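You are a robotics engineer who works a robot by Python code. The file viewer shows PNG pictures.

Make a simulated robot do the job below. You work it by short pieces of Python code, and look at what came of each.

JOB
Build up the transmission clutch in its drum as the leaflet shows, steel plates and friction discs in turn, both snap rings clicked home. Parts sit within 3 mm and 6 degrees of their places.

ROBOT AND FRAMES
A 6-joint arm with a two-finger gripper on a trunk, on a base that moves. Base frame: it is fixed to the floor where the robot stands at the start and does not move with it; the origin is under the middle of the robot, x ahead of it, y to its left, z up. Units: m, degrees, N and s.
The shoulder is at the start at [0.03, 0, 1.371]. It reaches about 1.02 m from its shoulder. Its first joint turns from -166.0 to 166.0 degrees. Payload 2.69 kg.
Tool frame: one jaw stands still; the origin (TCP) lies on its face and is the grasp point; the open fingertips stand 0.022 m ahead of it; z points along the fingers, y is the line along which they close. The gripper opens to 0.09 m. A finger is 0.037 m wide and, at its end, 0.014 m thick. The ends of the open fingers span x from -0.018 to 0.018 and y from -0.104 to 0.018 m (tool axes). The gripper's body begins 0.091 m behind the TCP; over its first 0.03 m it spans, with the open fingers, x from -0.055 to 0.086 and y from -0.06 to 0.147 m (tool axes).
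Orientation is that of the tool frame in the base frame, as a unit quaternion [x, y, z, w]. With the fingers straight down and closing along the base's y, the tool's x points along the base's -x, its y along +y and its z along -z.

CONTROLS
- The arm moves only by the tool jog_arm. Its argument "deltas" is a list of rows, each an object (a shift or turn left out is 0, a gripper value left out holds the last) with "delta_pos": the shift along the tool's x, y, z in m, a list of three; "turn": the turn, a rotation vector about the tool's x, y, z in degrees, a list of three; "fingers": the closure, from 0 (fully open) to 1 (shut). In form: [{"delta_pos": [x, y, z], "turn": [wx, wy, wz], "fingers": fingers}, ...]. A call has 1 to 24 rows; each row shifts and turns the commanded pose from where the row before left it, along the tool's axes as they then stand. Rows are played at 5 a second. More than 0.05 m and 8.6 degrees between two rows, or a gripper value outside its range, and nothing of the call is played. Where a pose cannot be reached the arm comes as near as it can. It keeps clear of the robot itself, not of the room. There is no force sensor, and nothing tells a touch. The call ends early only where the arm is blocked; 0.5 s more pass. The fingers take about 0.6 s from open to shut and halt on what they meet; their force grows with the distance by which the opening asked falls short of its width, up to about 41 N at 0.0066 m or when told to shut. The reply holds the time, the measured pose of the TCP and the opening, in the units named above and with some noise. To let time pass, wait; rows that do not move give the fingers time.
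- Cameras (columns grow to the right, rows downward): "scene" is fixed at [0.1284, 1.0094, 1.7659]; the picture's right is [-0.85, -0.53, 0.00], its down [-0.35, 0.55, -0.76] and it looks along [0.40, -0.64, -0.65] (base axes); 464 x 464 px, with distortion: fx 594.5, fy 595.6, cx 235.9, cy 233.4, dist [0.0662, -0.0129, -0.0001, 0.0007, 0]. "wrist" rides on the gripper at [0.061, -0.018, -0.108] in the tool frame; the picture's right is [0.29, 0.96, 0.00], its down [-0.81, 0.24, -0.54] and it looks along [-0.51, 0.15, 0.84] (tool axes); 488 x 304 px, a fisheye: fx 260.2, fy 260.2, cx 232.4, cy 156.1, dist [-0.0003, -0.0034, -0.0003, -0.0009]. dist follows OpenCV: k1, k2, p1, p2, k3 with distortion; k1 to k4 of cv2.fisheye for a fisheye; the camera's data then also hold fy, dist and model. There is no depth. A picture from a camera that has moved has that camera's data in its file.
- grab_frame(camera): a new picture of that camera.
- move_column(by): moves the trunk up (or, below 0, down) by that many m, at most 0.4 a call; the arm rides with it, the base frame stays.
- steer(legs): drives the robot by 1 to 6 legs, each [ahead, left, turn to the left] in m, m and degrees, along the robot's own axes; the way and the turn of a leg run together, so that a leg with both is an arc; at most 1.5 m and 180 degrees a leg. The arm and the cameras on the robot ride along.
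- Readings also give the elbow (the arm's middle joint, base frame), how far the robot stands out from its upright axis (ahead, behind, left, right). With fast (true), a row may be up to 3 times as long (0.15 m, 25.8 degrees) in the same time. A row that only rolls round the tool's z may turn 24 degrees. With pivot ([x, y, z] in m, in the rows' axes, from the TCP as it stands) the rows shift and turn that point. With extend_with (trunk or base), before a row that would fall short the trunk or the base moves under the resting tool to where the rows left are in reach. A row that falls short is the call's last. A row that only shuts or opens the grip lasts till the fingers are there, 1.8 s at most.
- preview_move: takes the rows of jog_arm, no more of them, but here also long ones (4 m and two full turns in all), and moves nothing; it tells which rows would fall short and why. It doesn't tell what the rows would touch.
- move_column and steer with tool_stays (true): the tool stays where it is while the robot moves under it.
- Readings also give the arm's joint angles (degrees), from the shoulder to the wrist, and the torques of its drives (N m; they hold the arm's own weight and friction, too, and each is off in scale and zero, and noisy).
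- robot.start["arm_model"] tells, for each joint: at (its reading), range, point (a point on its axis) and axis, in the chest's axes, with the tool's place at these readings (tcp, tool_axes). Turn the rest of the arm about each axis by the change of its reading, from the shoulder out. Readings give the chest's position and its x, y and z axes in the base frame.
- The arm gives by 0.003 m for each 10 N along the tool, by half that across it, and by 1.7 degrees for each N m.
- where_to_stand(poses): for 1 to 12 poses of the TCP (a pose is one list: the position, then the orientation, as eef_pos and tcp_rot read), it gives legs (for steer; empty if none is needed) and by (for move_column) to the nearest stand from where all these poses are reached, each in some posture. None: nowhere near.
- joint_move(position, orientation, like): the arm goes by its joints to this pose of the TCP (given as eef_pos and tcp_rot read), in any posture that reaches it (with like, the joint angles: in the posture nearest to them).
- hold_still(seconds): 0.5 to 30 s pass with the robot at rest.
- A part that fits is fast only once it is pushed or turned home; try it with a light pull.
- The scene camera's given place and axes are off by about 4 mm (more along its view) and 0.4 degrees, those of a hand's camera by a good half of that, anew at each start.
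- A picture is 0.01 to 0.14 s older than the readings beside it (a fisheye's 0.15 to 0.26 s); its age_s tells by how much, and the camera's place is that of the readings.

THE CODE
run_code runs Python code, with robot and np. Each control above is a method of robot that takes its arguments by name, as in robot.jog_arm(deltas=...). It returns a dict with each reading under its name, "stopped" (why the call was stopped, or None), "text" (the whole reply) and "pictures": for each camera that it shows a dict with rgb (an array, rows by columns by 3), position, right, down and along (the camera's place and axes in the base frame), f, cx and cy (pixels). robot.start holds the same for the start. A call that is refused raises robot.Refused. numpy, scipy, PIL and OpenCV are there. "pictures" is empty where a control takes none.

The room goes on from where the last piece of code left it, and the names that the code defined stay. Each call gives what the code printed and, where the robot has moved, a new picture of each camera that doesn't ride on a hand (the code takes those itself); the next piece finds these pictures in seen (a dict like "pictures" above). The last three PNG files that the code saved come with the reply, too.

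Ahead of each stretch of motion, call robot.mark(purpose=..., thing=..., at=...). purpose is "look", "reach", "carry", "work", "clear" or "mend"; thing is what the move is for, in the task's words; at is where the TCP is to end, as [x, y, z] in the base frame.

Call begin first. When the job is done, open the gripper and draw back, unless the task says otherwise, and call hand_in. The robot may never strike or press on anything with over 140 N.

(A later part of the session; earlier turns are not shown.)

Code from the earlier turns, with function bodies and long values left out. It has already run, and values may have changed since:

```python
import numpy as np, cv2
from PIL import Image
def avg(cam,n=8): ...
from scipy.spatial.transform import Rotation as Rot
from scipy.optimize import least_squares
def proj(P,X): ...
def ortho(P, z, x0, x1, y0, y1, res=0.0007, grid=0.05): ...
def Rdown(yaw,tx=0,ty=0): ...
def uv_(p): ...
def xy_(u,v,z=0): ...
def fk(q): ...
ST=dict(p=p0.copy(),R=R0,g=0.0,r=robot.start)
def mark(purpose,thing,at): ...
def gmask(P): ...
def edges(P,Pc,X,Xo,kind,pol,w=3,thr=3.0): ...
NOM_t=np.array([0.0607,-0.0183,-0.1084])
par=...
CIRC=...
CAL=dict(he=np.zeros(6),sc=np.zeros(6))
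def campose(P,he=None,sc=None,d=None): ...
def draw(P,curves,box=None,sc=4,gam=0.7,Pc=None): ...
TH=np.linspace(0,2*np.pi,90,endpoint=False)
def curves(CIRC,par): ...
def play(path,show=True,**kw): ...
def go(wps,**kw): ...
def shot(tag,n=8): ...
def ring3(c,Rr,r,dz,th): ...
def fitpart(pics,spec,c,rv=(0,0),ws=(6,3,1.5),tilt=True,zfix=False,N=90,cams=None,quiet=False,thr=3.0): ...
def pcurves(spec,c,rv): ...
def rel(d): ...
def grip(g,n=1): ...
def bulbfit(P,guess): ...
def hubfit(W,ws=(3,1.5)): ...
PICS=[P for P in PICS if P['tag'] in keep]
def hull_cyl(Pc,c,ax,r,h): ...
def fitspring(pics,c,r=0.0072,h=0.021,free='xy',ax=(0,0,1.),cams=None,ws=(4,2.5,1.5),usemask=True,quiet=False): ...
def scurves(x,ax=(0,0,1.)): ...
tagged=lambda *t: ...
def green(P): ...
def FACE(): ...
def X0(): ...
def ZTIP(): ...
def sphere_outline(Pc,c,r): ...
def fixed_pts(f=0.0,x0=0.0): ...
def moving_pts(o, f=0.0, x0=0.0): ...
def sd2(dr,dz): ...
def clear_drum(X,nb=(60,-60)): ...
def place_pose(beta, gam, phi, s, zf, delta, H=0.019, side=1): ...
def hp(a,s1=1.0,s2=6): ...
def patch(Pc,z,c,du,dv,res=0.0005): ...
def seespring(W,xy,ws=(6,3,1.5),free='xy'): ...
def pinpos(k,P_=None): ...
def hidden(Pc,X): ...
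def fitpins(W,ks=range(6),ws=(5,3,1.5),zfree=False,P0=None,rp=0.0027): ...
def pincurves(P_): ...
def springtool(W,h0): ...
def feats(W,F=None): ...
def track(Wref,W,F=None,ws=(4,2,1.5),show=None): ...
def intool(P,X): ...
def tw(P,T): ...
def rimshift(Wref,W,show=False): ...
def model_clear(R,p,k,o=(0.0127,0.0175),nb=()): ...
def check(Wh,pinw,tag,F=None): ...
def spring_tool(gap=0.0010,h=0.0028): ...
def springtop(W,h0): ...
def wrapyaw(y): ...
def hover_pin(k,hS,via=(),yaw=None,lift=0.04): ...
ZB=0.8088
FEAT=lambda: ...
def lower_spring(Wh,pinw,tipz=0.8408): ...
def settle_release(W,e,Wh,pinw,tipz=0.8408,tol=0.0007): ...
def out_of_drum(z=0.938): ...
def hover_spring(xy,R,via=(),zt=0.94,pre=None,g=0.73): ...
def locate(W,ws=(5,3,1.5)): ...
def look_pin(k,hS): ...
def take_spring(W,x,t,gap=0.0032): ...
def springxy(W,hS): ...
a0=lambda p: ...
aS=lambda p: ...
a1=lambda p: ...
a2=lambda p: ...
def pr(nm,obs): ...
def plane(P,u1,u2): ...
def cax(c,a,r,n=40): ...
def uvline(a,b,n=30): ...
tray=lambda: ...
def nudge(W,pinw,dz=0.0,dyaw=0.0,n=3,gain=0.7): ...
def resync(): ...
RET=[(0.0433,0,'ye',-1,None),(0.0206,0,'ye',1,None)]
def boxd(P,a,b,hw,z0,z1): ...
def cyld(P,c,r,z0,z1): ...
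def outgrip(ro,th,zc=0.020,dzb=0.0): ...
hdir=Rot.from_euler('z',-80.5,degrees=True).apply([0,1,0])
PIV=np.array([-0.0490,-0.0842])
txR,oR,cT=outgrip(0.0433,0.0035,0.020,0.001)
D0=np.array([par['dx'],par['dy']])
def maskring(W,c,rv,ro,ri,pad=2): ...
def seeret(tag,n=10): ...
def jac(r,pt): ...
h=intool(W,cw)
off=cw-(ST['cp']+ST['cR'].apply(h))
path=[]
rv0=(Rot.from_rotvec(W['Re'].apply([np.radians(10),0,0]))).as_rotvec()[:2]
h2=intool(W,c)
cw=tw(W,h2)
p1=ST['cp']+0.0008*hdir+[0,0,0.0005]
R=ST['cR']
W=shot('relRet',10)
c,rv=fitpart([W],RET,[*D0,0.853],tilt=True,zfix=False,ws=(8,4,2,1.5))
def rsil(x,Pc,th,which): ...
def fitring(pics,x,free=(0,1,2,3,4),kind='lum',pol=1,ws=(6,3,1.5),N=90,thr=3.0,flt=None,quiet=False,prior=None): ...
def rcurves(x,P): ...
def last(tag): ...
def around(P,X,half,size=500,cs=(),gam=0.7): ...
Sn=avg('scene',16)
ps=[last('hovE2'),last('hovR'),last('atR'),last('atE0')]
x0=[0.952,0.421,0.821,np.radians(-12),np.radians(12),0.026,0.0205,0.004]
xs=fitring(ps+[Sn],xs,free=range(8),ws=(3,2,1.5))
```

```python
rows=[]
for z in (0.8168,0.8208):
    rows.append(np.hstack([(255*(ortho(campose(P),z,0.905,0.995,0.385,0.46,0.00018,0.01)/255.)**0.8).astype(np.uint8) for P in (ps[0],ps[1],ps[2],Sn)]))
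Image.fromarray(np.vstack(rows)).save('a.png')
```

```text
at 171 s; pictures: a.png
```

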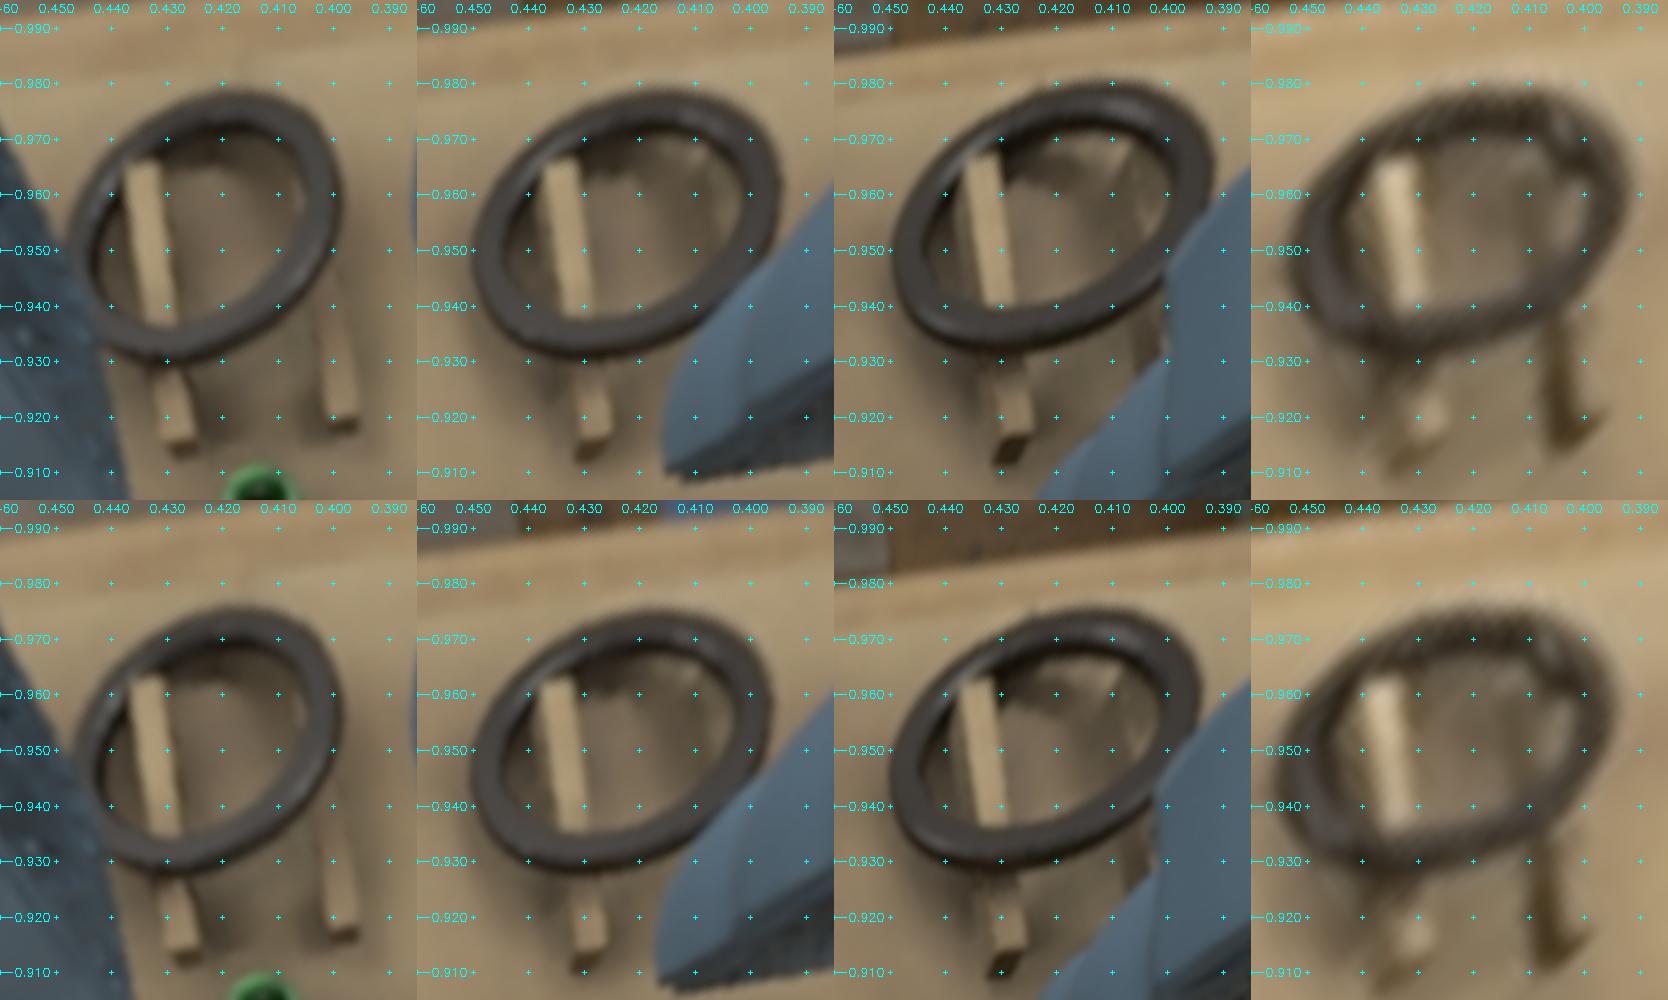

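```python
if '_mp0' not in globals(): _mp0=moving_pts
def moving_pts(o,f=0.0,x0=0.0):
    out,b=_mp0(o,f,x0); cy,cz=-0.0335,0.010; L=np.hypot(cy-PIV[0],cz-PIV[1]); d=np.arcsin((-o-.0092-PIV[0])/L)-np.arcsin((cy-PIV[0])/L)
    e=np.array([(x+x0,y,z) for x in np.linspace(-.016,.016,9) for y,z in((-.0445,.0135),(-.046,.011),(-.0465,.007))])
    y,z=e[:,1]-PIV[0],e[:,2]-PIV[1]; e[:,1]=PIV[0]+y*np.cos(d)+z*np.sin(d)+f; e[:,2]=PIV[1]-y*np.sin(d)+z*np.cos(d)
    return np.vstack([out,e]),b
RAILS=[((0.916,0.4275),(0.966,0.4348)),((0.9195,0.3985),(0.970,0.406))]
def clr(P): return [P[:,2].min()-ZB]+[boxd(P,a,b,0.003,0.80,0.8168).min() for a,b in RAILS]
def ringgrasp(xs,yaw,lean,zc,dzb=0.001,t=0.003):
    """lean: fraction of the ring's tilt about the closing line that the tool follows"""
    Rr=Rot.from_rotvec([xs[3],xs[4],0]); n=Rr.apply([0,0,1]); az=np.radians(yaw+90); hx=np.array([np.cos(az),np.sin(az),0]); hy=hx-[0,0,(hx@n)/n[2]]; hy/=np.linalg.norm(hy)
    v=np.array([0,0,1.])-hy*hy[2]; v/=np.linalg.norm(v); up=v*(1-lean)+n*lean; up/=np.linalg.norm(up)
    tx,o,c=outgrip(xs[5],t,zc,dzb); B=Rot.from_matrix(np.c_[np.cross(hy,-up),hy,-up]); R=B*Rot.from_euler('x',tx,degrees=True)
    return xs[:3]-R.apply(c),R,o,c,np.degrees(np.arccos(up@n))
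xs[5]=0.0264
for yaw in (10,20,30,40,50):
  for lean in (0,0.5,1.0):
    p,R,o,c,res_=ringgrasp(xs,yaw,lean,0.021)
    F=p+R.apply(fixed_pts(FACE(),0.001)); M=p+R.apply(moving_pts(o,FACE(),0.001)[0]); M2=p+R.apply(moving_pts(o+.008,FACE(),0.001)[0])
    wr=p-R.apply([0,0,0.238]); print(yaw,lean,'o',round(o,4),'rest tilt',round(res_,1),'F',(np.array(clr(F))*1000).round(1),'M',(np.array(clr(M))*1000).round(1),(np.array(clr(M2))*1000).round(1),'wrist uv',uv_(wr).round(3),'reach',np.linalg.norm(wr-[0.175,0.286,1.14]).round(3))
q=fk([0,0,0,2,0,0,0])[2]; print('max shoulder-wrist',np.linalg.norm(q[5]-q[1]), np.linalg.norm(fk([0,0,0,2,0,0,0])[0]-q[5]))
```

```text
10 0 o 0.0517 rest tilt 13.9 F [-0.7 14.2 43.3] M [12.4 32.8  8. ] [14.3 40.3 14.9] wrist uv [1.004 0.322] reach 0.794
10 0.5 o 0.0517 rest tilt 6.9 F [-2.3 14.6 43.7] M [11.1 32.6  7.1] [13.  39.9 14.3] wrist uv [1.035 0.322] reach 0.825
10 1.0 o 0.0517 rest tilt 0.0 F [-3.7 14.2 43.2] M [ 9.9 32.3  6.6] [11.8 39.7 13.8] wrist uv [1.065 0.321] reach 0.856
20 0 o 0.0517 rest tilt 16.1 F [ 0.8 11.2 40.3] M [10.8 30.2  5.9] [12.4 37.7 12.5] wrist uv [0.999 0.31 ] reach 0.788
20 0.5 o 0.0517 rest tilt 8.1 F [-1.  11.8 40.9] M [ 9.3 29.9  4.6] [10.8 37.2 11.6] wrist uv [1.034 0.316] reach 0.824
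20 1.0 o 0.0517 rest tilt 0.0 F [-2.7 12.6 41.5] M [ 7.8 29.4  3.7] [ 9.4 36.8 11. ] wrist uv [1.069 0.322] reach 0.859
30 0 o 0.0517 rest tilt 17.9 F [ 2.4  7.6 36.7] M [ 9.  27.3  3.9] [10.1 34.9 10.2] wrist uv [0.999 0.296] reach 0.787
30 0.5 o 0.0517 rest tilt 8.9 F [ 0.4  8.4 37.3] M [ 7.3 27.1  3.3] [ 8.4 34.2  9.8] wrist uv [1.036 0.31 ] reach 0.825
30 1.0 o 0.0517 rest tilt 0.0 F [-1.4  9.7 38. ] M [ 5.6 26.4  2.1] [ 6.7 33.8  9.2] wrist uv [1.072 0.323] reach 0.863
40 0 o 0.0517 rest tilt 19.1 F [ 4.2  3.8 32.5] M [ 7.  24.2  2.1] [ 7.6 32.   8.6] wrist uv [1.004 0.282] reach 0.791
40 0.5 o 0.0517 rest tilt 9.5 F [ 2.1  5.1 33.1] M [ 5.2 24.1  2.3] [ 5.7 31.3  8.6] wrist uv [1.04  0.304] reach 0.828
40 1.0 o 0.0517 rest tilt 0.0 F [ 0.1  6.1 33.9] M [ 3.3 23.4  1.8] [ 3.9 30.7  8.4] wrist uv [1.075 0.324] reach 0.866
50 0 o 0.0517 rest tilt 19.7 F [ 6.1  0.4 27.9] M [ 4.8 21.1  0.8] [ 5.  29.   7.9] wrist uv [1.013 0.27 ] reach 0.801
50 0.5 o 0.0517 rest tilt 9.8 F [ 3.9  2.4 28.5] M [ 2.9 20.9  1.2] [ 3.1 28.3  8.1] wrist uv [1.046 0.299] reach 0.835
50 1.0 o 0.0517 rest tilt 0.0 F [ 1.9  3.8 29.5] M [ 1.  20.5  2.3] [ 1.1 27.7  8.4] wrist uv [1.078 0.327] reach 0.869
max shoulder-wrist 0.7812906668272759 0.2380022914203871
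at 171 s; pictures: none, as the robot has not moved
```

```python
for yaw in (25,30,35):
  for lean in (-0.15,-0.3):
    p,R,o,c,res_=ringgrasp(xs,yaw,lean,0.021)
    F=p+R.apply(fixed_pts(FACE(),0.001)); M=p+R.apply(moving_pts(o,FACE(),0.001)[0]); M2=p+R.apply(moving_pts(o+.008,FACE(),0.001)[0])
    wr=p-R.apply([0,0,0.238]); print(yaw,lean,'rest tilt',round(res_,1),'F',(np.array(clr(F))*1000).round(1),'M',(np.array(clr(M))*1000).round(1),(np.array(clr(M2))*1000).round(1),'wrist uv',uv_(wr).round(3),'reach',np.linalg.norm(wr-[0.175,0.286,1.14]).round(3))
pS,RSn,oS,cS,_=ringgrasp(xs,30,-0.22,0.021); print(pS,oS,cS)
def prev(poses):
    p,R=ST['cp'],ST['cR']; rows=[]
    for q,Rq in poses:
        rows.append(dict(delta_pos=R.inv().apply(q-p).tolist(),turn=np.degrees((R.inv()*Rq).as_rotvec()).tolist())); p,R=q,Rq
    return robot.preview_move(deltas=rows)['text']
print(prev([(ST['cp']+[0,0,0.06],ST['cR']),(xy_(0.80,0.30,0.93),RSn),(pS+[0,0,0.045],RSn),(pS,RSn),(pS+xy_(0.006,0,0),RSn)]))
```

```text
25 -0.15 rest tilt 19.6 F [ 1.   9.3 38.4] M [ 9.4 28.8  5.1] [10.8 36.5 11.4] wrist uv [0.988 0.3  ] reach 0.776
25 -0.3 rest tilt 22.0 F [ 0.5  9.2 38.2] M [ 9.  28.9  5.4] [10.3 36.7 11.6] wrist uv [0.977 0.296] reach 0.766
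30 -0.15 rest tilt 20.5 F [ 1.8  7.5 36.5] M [ 8.5 27.3  4.1] [ 9.6 35.1 10.3] wrist uv [0.988 0.292] reach 0.776
30 -0.3 rest tilt 23.1 F [ 1.2  7.3 36.2] M [ 8.  27.4  4.2] [ 9.1 35.3 10.4] wrist uv [0.977 0.287] reach 0.765
35 -0.15 rest tilt 21.2 F [ 2.7  5.5 34.4] M [ 7.5 25.8  3.3] [ 8.3 33.7  9.5] wrist uv [0.99  0.283] reach 0.777
35 -0.3 rest tilt 23.9 F [ 2.1  5.4 34.2] M [ 7.  25.9  3.3] [ 7.8 33.8  9.6] wrist uv [0.979 0.278] reach 0.767
[0.9393 0.4456 0.8391] 0.05170718222676341 [ 0.001  -0.0253  0.0163]
every row is in reach
at 171 s; pictures: scene
```

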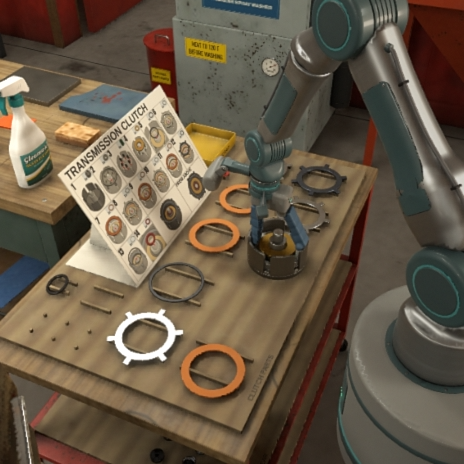

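```python
pS,RSn,oS,cS,_=ringgrasp(xs,32,-0.25,0.021); hd=RSn.apply([0,1,0]); hd[2]=0; hd/=np.linalg.norm(hd)
p=ST['cp']; mark('reach','small snap ring',pS)
go([(p+[0,0,0.052],),(xy_(0.70,0.17,0.945),Rdown(-40),0.31),(xy_(0.80,0.30,0.935),RSn),(pS+0.004*hd+[-0.03,0,0.06],),(pS+0.004*hd+[0,0,0.035],)],v=0.2,acc=0.4,blend=0.02,w=40)
W=shot('hovSn',10); W['d']=np.zeros(6)
x1=fitring([W],xs,free=(0,1,2,3,4),ws=(6,3,1.5)); print(intool(W,x1[:3]))
x2=fitring([W,ps[0],ps[1],ps[2]],xs,free=range(8),ws=(3,1.5))
Image.fromarray(draw(W,rcurves(x1,W),(60,20,330,230),5)).save('a.png')
```

```text
t 177.0 p [0.9364 0.4495 0.8729] ypr [ 2.23 -4.23 32.58] open 0.062 stop None
   q [-3.2, 72.9, 0.0, 39.6, 4.1, 64.1, -23.5] tau [1.52, -33.77, 0.32, -10.96, 0.16, -0.01, 0.01]
   rows 24 err mm [ 0.1  1.3 -1.5] deg [-0.14  0.06 -0.03]
hovSn read-cmd [ 0.3  0.6 -0.7] [-0.07  0.07  0.01]
ring [0.9523 0.4237 0.8242] tilt [-16.4  11.9] ro ri t [26.4 19.7  2.6] n 149 med 0.11 inl 136
[ 0.0041 -0.0316  0.0481]
ring [0.9526 0.4242 0.8216] tilt [-16.   11.3] ro ri t [26.6 19.9  2.8] n 618 med 0.29 inl 444
at 177 s; pictures: scene, a.png
```

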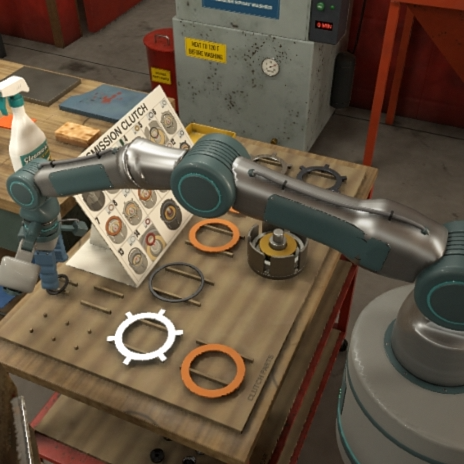

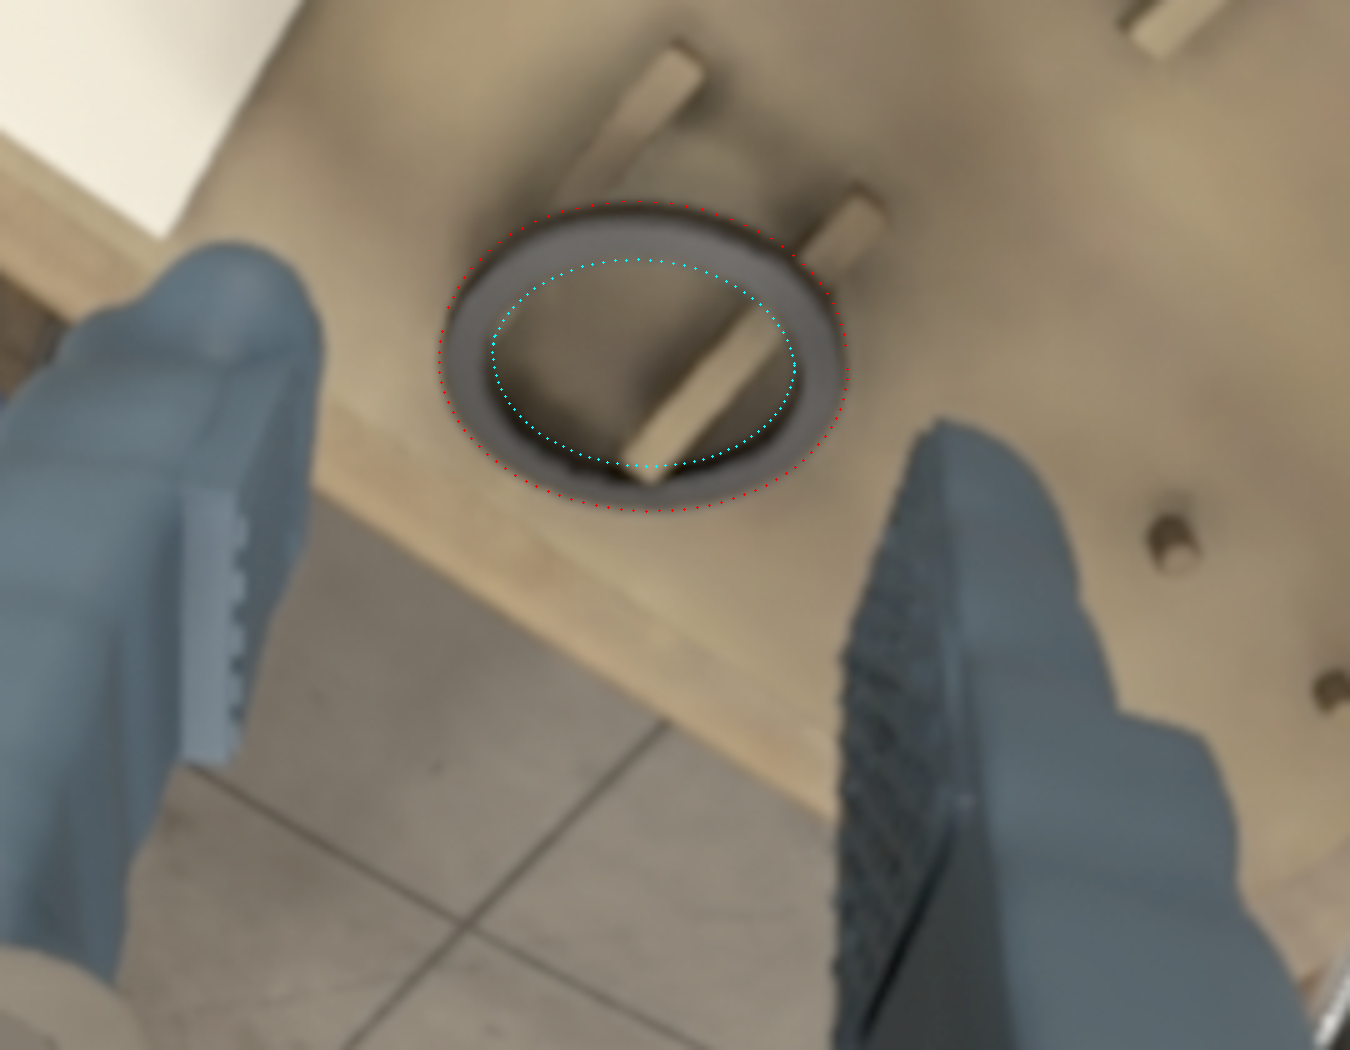

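```python
xs=x2.copy(); pS,RSn,oS,cS,_=ringgrasp(xs,32,-0.25,0.021); pa=pS+0.003*hd+[0,0,0.0005]
go([(pa+[0,0,0.018],RSn),(pa,)],v=0.05,acc=0.2,blend=0.003)
W=shot('atSn',10); W['d']=np.zeros(6)
x1=fitring([W],xs,free=(0,1,3,4),ws=(5,3,1.5)); print(intool(W,x1[:3]),'want',cS)
x2=fitring([W],xs,free=(0,1,2,3,4),ws=(5,3,1.5)); print(intool(W,x2[:3]))
Image.fromarray(draw(W,rcurves(x1,W),(60,20,330,230),5)).save('a.png')
```

```text
t 178.3 p [0.9371 0.4488 0.8403] ypr [ 2.23 -4.23 32.58] open 0.062 stop None
   q [-3.2, 76.2, 0.0, 38.1, 4.1, 62.4, -23.7] tau [-0.32, -34.4, 0.12, -10.53, 0.22, -0.23, 0.08]
   rows 5 err mm [-0.2  1.3  0.9] deg [-0.14  0.03 -0.03]
atSn read-cmd [-0.4  1.   0.3] [-0.11  0.06  0.04]
ring [0.952  0.4245 0.8216] tilt [-16.4  12. ] ro ri t [26.6 19.9  2.8] n 146 med 0.19 inl 133
[ 0.0016 -0.0291  0.0169] want [ 0.001  -0.0255  0.0163]
ring [0.9524 0.4247 0.8208] tilt [-16.2  11.5] ro ri t [26.6 19.9  2.8] n 146 med 0.13 inl 131
[ 0.0012 -0.0291  0.0177]
at 178 s; pictures: scene, a.png
```

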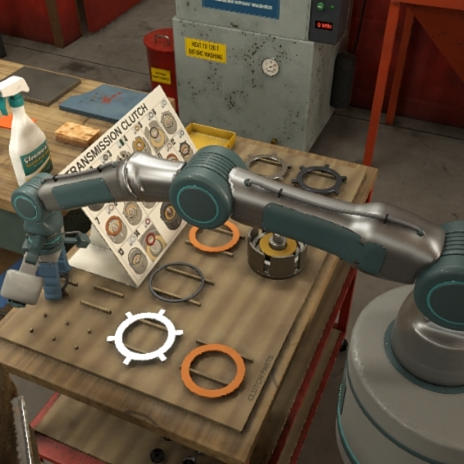

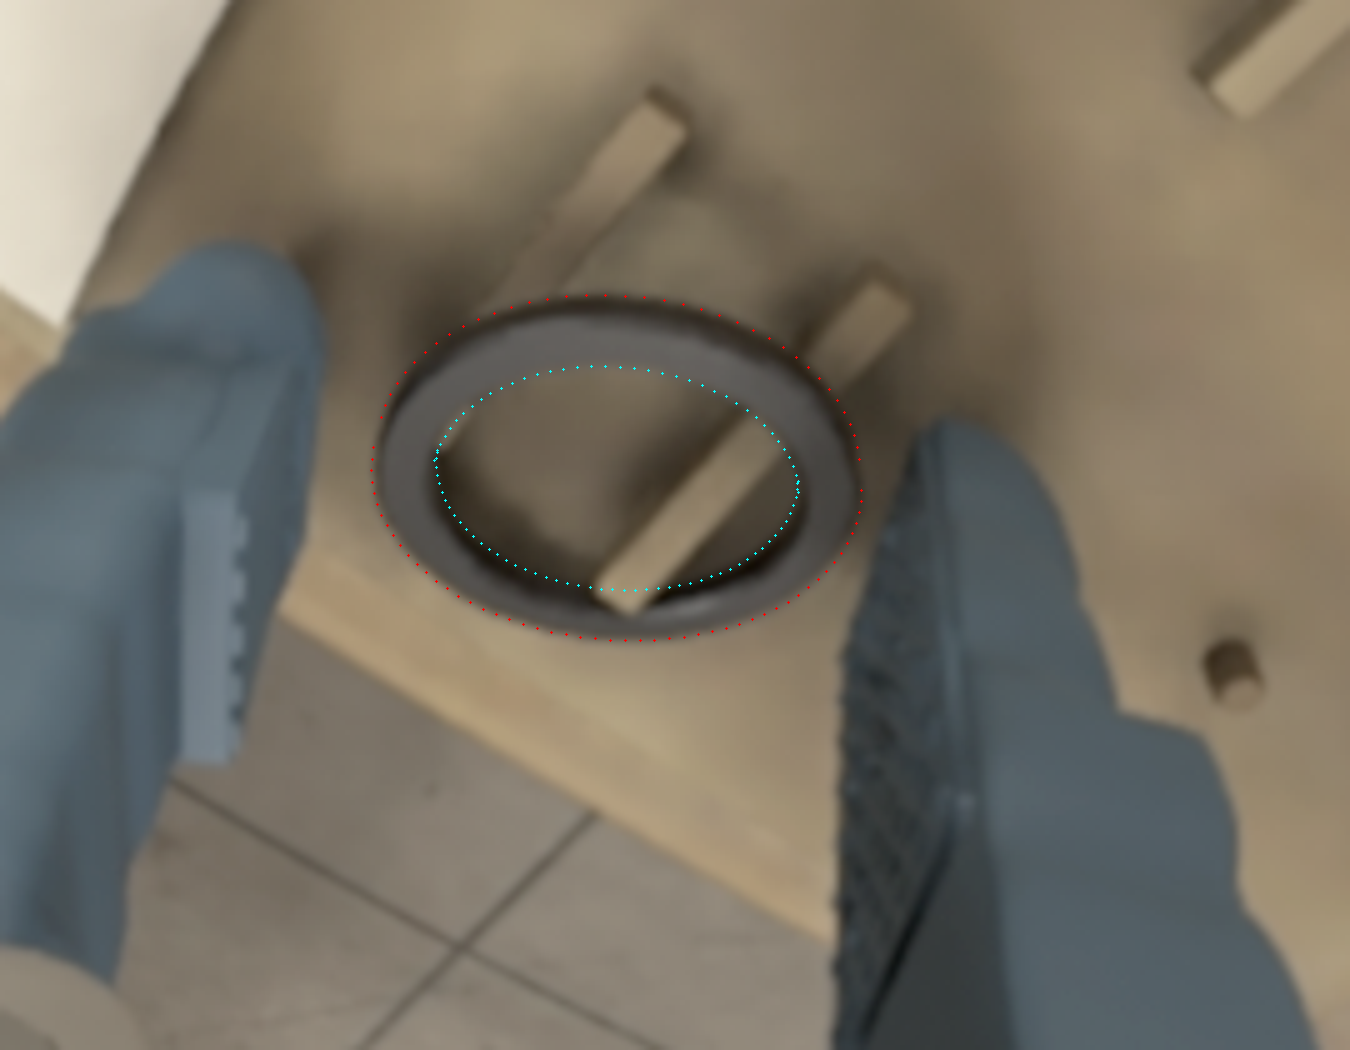

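```python
p1=rel([0.0003,-0.0030,0.0012]); R=ST['cR']
play([(p1,R,ST['g'])]*2+[(p1,R,0.467)]*4)
W=shot('gripSn',10); W['d']=np.zeros(6)
x1=fitring([W],x2,free=(0,1,2,3,4),ws=(5,3,1.5)); print(intool(W,x1[:3]),'want',cS)
Image.fromarray(draw(W,rcurves(x1,W),(60,20,330,230),5)).save('a.png')
```

```text
t 180.0 p [0.9379 0.4461 0.8377] ypr [ 1.98 -4.28 32.48] open 0.0525 stop None
   q [-3.0, 76.9, 0.0, 36.9, 3.8, 62.9, -23.7] tau [-0.32, -33.15, -0.41, -9.83, 0.41, -0.07, 0.07]
   rows 6 err mm [-0.8  1.2 -0.3] deg [-0.33 -0.14 -0.15]
gripSn read-cmd [-0.4  0.3  0.1] [-0.4  -0.07 -0.02]
ring [0.9523 0.4241 0.8235] tilt [-16.7  11.8] ro ri t [26.6 19.9  2.8] n 113 med 0.15 inl 105
[ 0.0007 -0.0258  0.0138] want [ 0.001  -0.0255  0.0163]
at 180 s; pictures: scene, a.png
```

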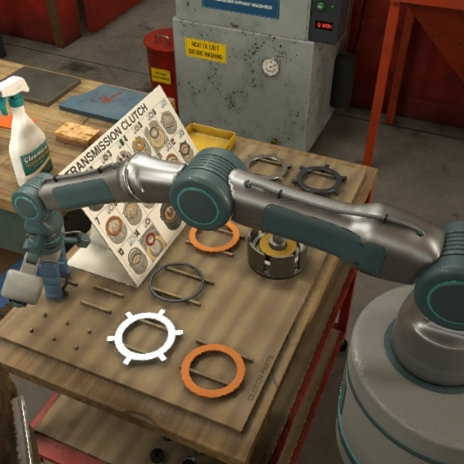

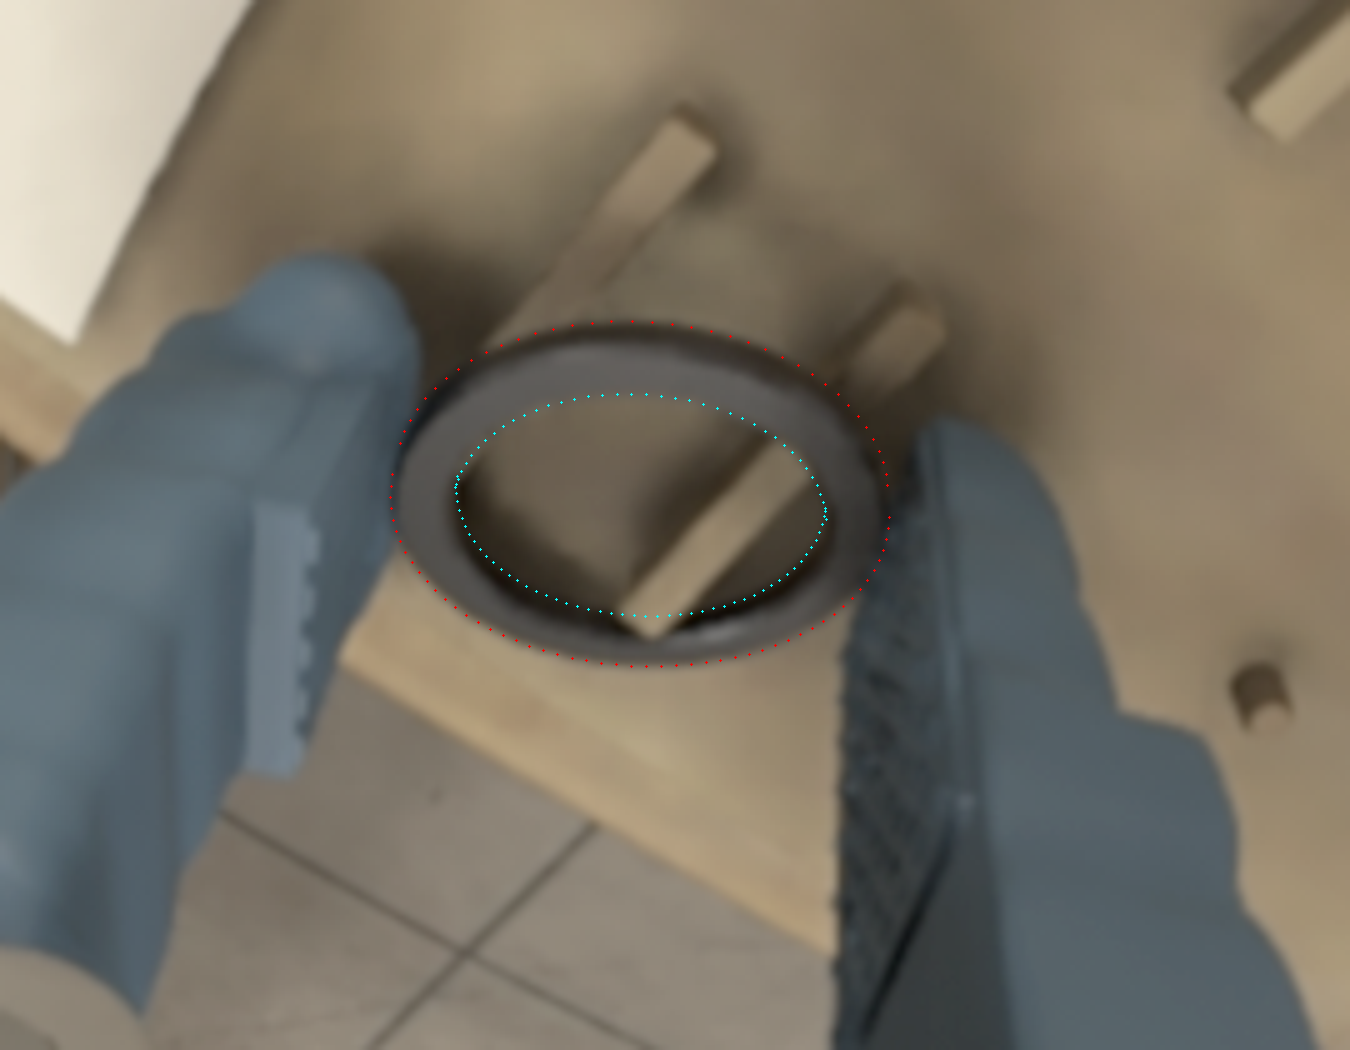

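```python
def ring_tool(W,x):
    d=W.get('d',np.zeros(6)); Rw=Rot.from_rotvec(d[3:])*W['Re']; return intool(W,x[:3]),Rw.inv().apply(Rot.from_rotvec([x[3],x[4],0]).apply([0,0,1]))
def ring_world(W,h,nT,x):
    d=W.get('d',np.zeros(6)); n=(Rot.from_rotvec(d[3:])*W['Re']).apply(nT); ax=np.cross([0,0,1],n); s=np.linalg.norm(ax); rv=ax/max(s,1e-9)*np.arcsin(s)
    return np.r_[tw(W,h),rv[:2],x[5:]]
def levelR(yaw,nT,frac=1.0):
    R=Rdown(yaw); n=R.apply(nT); ax=np.cross(n,[0,0,1]); s=np.linalg.norm(ax); return Rot.from_rotvec(ax/s*np.arcsin(s)*frac)*R
hSn,nSn=ring_tool(W,x1); hSn[2]=0.015; print(hSn,nSn,np.degrees(np.arcsin(nSn[:2])))
Rh=levelR(30,nSn,0.80); tg=np.r_[D0,0.910]-Rh.apply(hSn); p=ST['cp']
mark('carry','small snap ring',tg-[0,0,0.045])
go([(p+[0.0008,0,0.012],),(p+[-0.005,0,0.045],),(xy_(0.82,0.30,0.93),),(tg+[0,0,0.02],Rh),(tg,)],v=0.17,acc=0.3,blend=0.015,w=30)
W=shot('hovHub',12); W['d']=np.zeros(6)
x1=fitring([W],ring_world(W,hSn,nSn,xs),ws=(5,3,1.5)); print(ring_tool(W,x1))
Image.fromarray(draw(W,rcurves(x1,W)+curves(CIRC[9:],par),(40,0,340,230),4.5)).save('a.png')
```

```text
[ 0.0007 -0.0258  0.015 ] [-0.3904  0.1625 -0.9062] [-22.9818   9.3531]
t 185.5 p [0.5695 0.1055 0.929 ] ypr [  8.23 -18.19  28.93] open 0.0525 stop None
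   q [43.0, 28.6, 0.0, 126.6, 41.5, 30.9, -102.8] tau [0.24, -19.43, 0.02, -5.56, 0.37, 0.33, 0.05]
   rows 21 err mm [ 0.5 -1.   1.3] deg [0.11 0.32 0.3 ]
hovHub read-cmd [0.2 0.2 0.6] [0.08 0.27 0.33]
ring [0.5854 0.0888 0.9108] tilt [-3.8  2.7] ro ri t [26.6 19.9  2.8] n 120 med 0.21 inl 109
(array([ 0.0003, -0.0258,  0.0149]), array([-0.3809,  0.1673, -0.9094]))
at 185 s; pictures: scene, a.png
```

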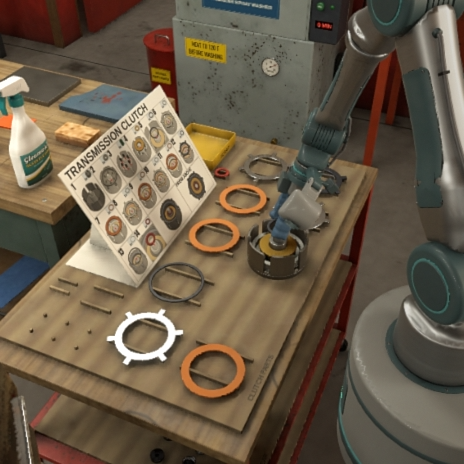

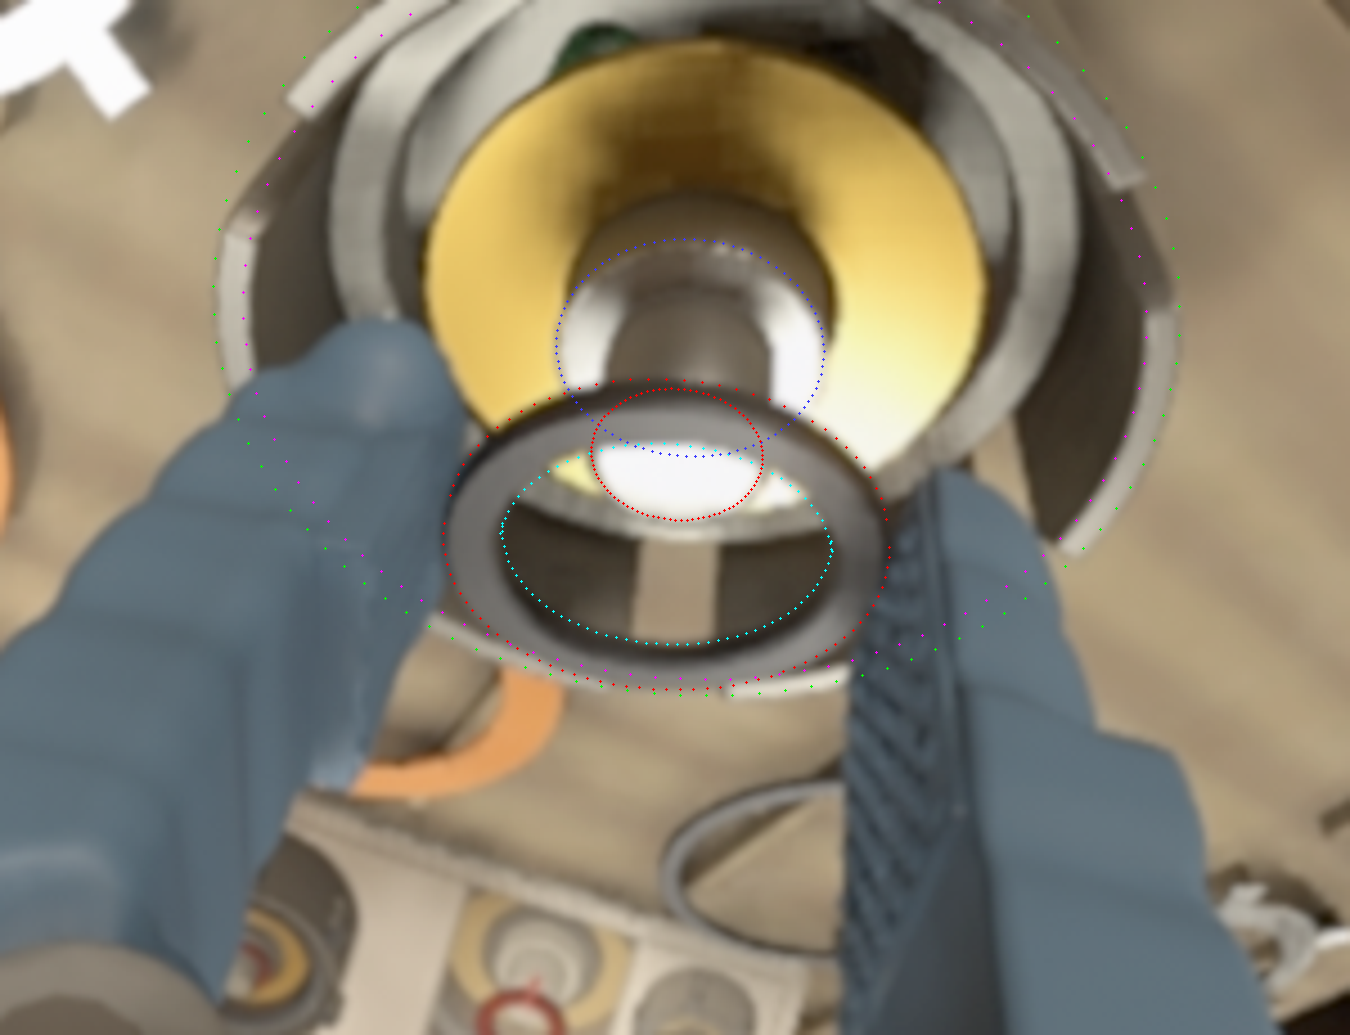

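```python
hSn,nSn=ring_tool(W,x1)
def maskx(W,x,pad=2):
    Pc=campose(W); m=np.zeros(W['rgb'].shape[:2],np.uint8); cv2.fillPoly(m,[np.int32(proj(Pc,X).round()) for X in rcurves(x,W)],1)
    W['mask']=gmask(W)|cv2.dilate(m,np.ones((2*pad+1,2*pad+1),np.uint8))
maskx(W,x1); locate(W,ws=(5,3,1.5)); xw=ring_world(W,hSn,nSn,x1); print(xw[:3],((D0-xw[:2])*1000).round(1))
RETo=[(0.0433,0,'ye',-1,None)]
c,rv=fitpart([W],RETo,[*D0,0.855],tilt=True,ws=(4,2,1.5))
Sn=avg('scene',16); c2,rv2=fitpart([Sn],RETo,[*D0,0.855],tilt=False,ws=(4,2,1.5))
Image.fromarray(draw(W,pcurves(RETo,c,rv)+curves(CIRC[9:],par),(100,0,280,160),8)).save('a.png')
F=tw(W,fixed_pts(FACE(),0.001)); M=tw(W,moving_pts(0.0525,FACE(),0.001)[0])
for P in (F,M):
    r_=np.hypot(*(P[:,:2]-xw[:2]).T); z_=P[:,2]-xw[2]; print('low',z_.min(),'r at low',r_[z_.argmin()],'low over retainer',z_[r_<0.0433].min(),'rmax',r_[z_<0.015].max(),'rmin',r_[z_<0.03].min())
```

```text
locate d [-0.6 -1.   0.8] n [26, 50, 35] med 0.37
[0.5848 0.0878 0.9116] [0.  0.6]
fit [0.5848 0.089  0.8553] tilt deg [ 1.17 -0.64] n 61 med 0.16 inl 55
fit [0.5907 0.0752 0.8425] tilt deg [-0.  0.] n 76 med 0.14 inl 65
low -0.012700745479774844 r at low 0.033783777092234166 low over retainer -0.012700745479774844 rmax 0.044652956553244964 rmin 0.022729881941979734
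low -0.013295893807808268 r at low 0.03921897362110968 low over retainer -0.013295893807808268 rmax 0.05335822481478869 rmin 0.025000879455986804
at 185 s; pictures: a.png
```

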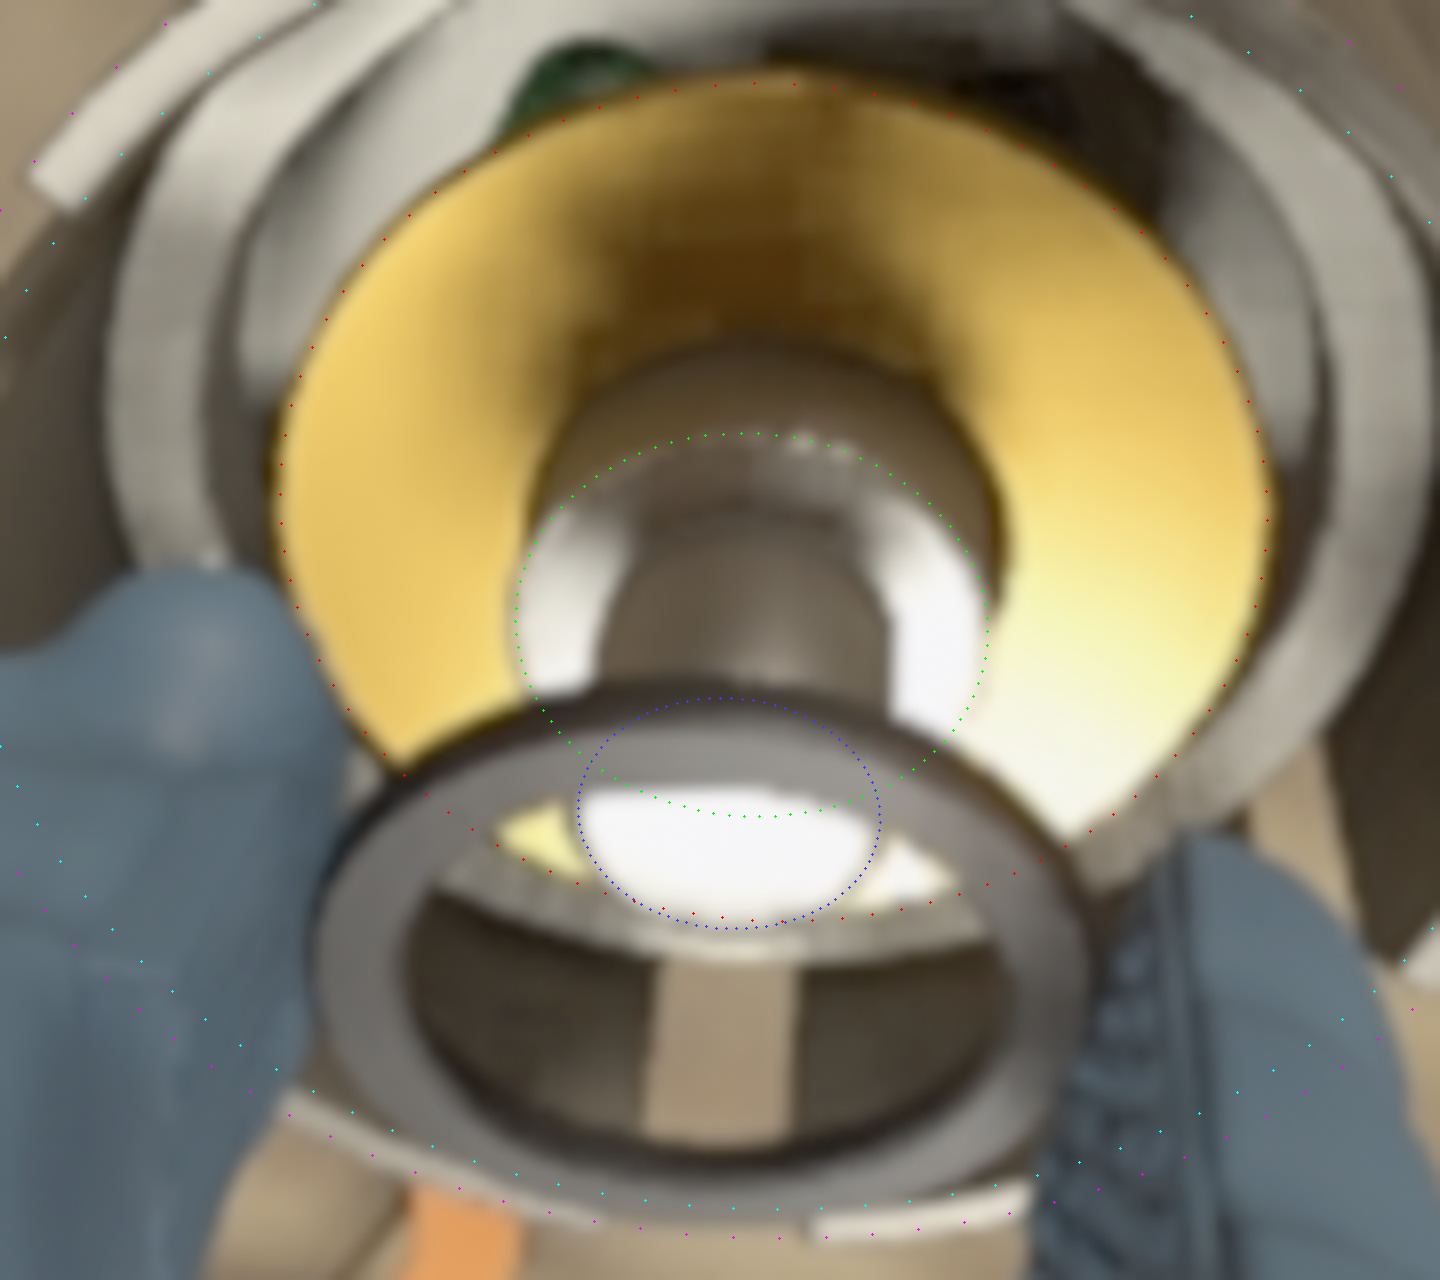

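```python
def seeSn(tag,fit=True):
    global hSn,nSn
    W=shot(tag,10); W['d']=np.zeros(6); x=ring_world(W,hSn,nSn,xs)
    if fit:
        x=fitring([W],x,ws=(3,1.5),prior=[.5,.5,1,.5,.5,0,0,0]); print('   in tool',*ring_tool(W,x))
    h,n=ring_tool(W,x); maskx(W,x); locate(W,ws=(5,3,1.5)); xw=ring_world(W,h,n,x); print('ring',xw[:3],'hub-ring mm',((D0-xw[:2])*1000).round(1))
    Image.fromarray(draw(W,rcurves(xw,W)+curves(CIRC[9:],par),(70,20,310,210),6)).save('a.png'); return W,xw
tg=ST['cp']+[0.0,0.0005,0.8765-xw[2]]
go([(tg+[0,0,0.02],),(tg,)],v=0.04,acc=0.15,blend=0.003)
W,xw=seeSn('snShoulder')
```

```text
t 186.9 p [0.5685 0.1061 0.8939] ypr [  8.06 -18.38  28.94] open 0.0523 stop None
   q [43.2, 33.4, 0.0, 126.6, 47.6, 27.6, -109.9] tau [1.25, -20.02, -0.17, -4.21, 0.17, 0.21, 0.04]
   rows 6 err mm [-0.5 -0.9  1.3] deg [0.06 0.07 0.26]
snShoulder read-cmd [-0.5 -0.9  0.9] [0.04 0.1  0.28]
ring [0.5831 0.0871 0.8783] tilt [-4.2  3.1] ro ri t [26.6 19.9  2.8] n 80 med 0.22 inl 69
   in tool [ 0.0014 -0.0256  0.0121] [-0.392   0.1658 -0.9049]
locate d [-0.9 -1.3 -0. ] n [41, 68, 49] med 0.22
ring [0.5822 0.0858 0.8783] hub-ring mm [2.7 2.6]
at 187 s; pictures: scene, a.png
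```

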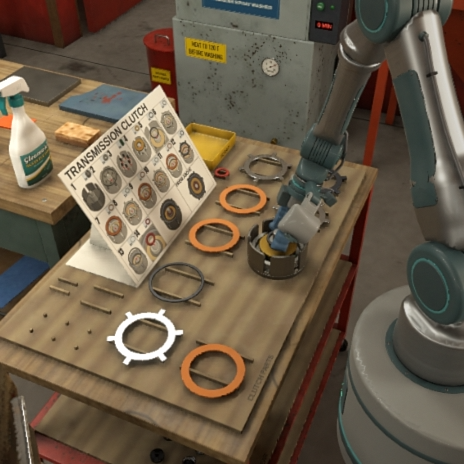

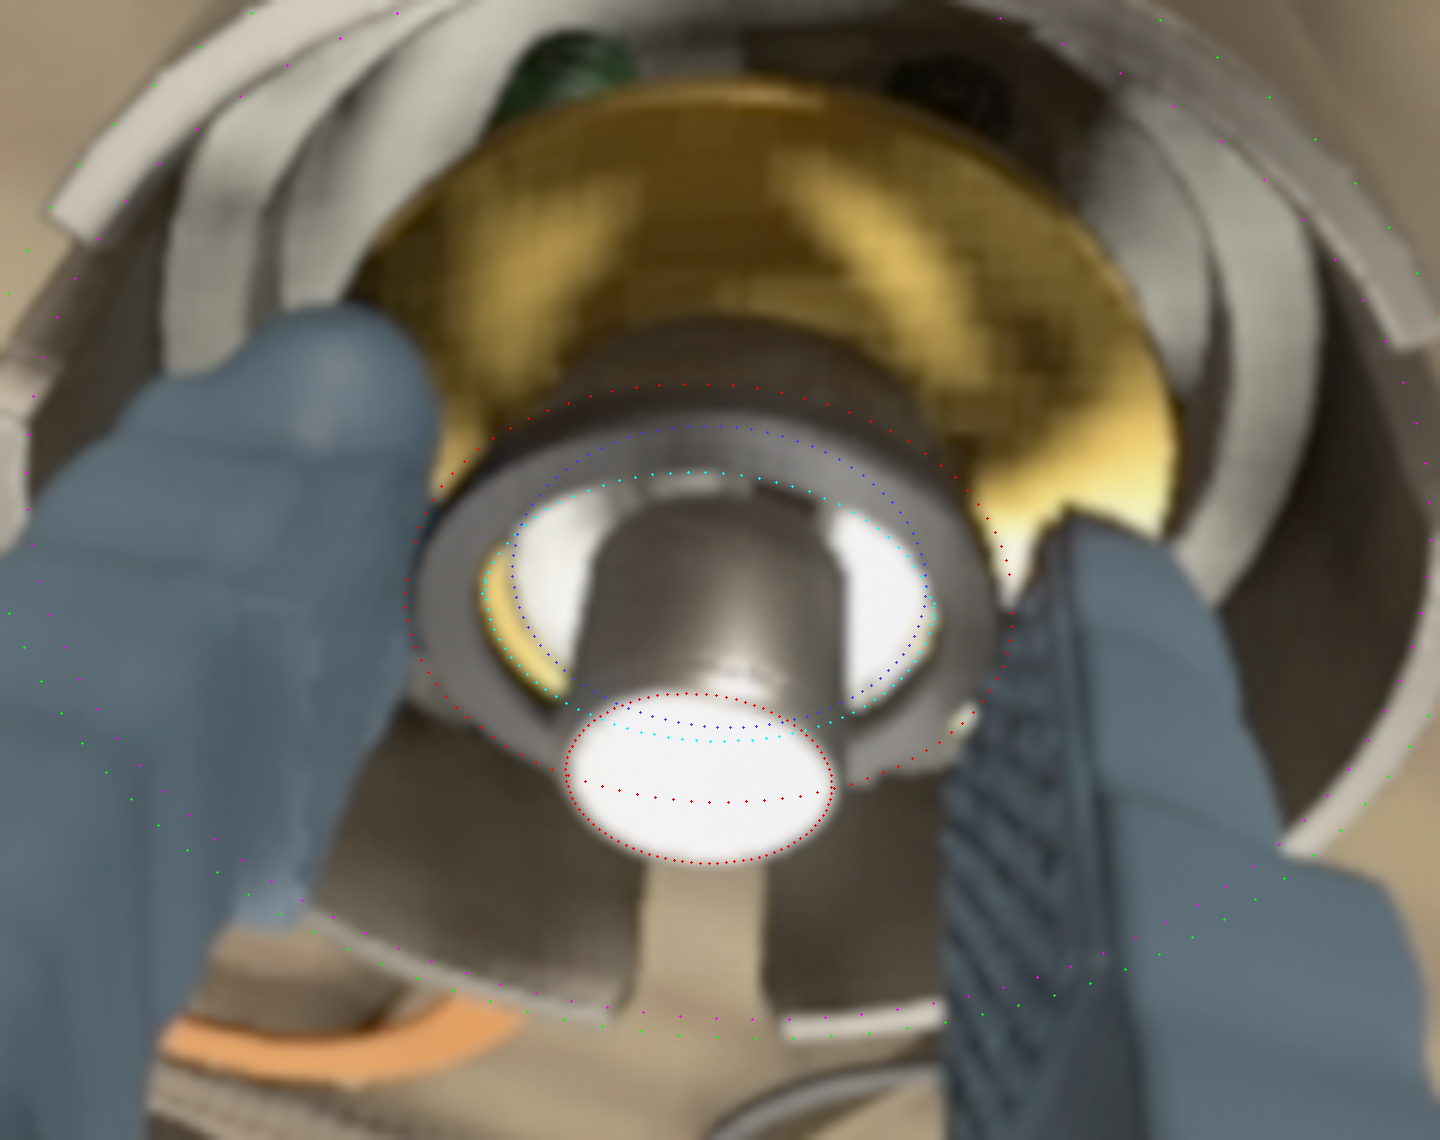

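```python
cam_t=NOM_t+CAL['he'][:3]; h_,_=ring_tool(W,xw); hSn=cam_t+(h_-cam_t)*(0.0152-cam_t[2])/(h_[2]-cam_t[2]); xw=ring_world(W,hSn,nSn,xs); print(hSn,xw[:3],(D0-xw[:2])*1000)
e=np.r_[D0-xw[:2],0]+0.0003*np.array([.87,.5,0]); p=ST['cp']+e; R=ST['cR']; g=ST['g']; dz=0.8700-xw[2]
play([(p,R,g),(p,R,g),(p+[0,0,dz*.35],R,g),(p+[0,0,dz*.7],R,g),(p+[0,0,dz],R,g)])
W,xw=seeSn('snOn',fit=False)
```

```text
[-0.0001 -0.0257  0.0152] [0.5842 0.0872 0.8759] [0.6575 1.1728]
t 188.2 p [0.57   0.1078 0.8877] ypr [  8.11 -18.16  28.95] open 0.0523 stop None
   q [42.9, 34.2, 0.0, 126.5, 48.4, 26.9, -110.4] tau [-1.16, -21.07, -0.07, -4.94, 0.38, 0.39, -0.07]
   rows 5 err mm [ 0.  -0.5  0.9] deg [-0.    0.29  0.29]
snOn read-cmd [-0.2 -0.7  1.6] [-0.01  0.33  0.29]
locate d [-1.2 -1.6  0.4] n [39, 74, 47] med 0.17
ring [0.585  0.0885 0.8711] hub-ring mm [-0.2 -0.1]
at 188 s; pictures: scene, a.png
```

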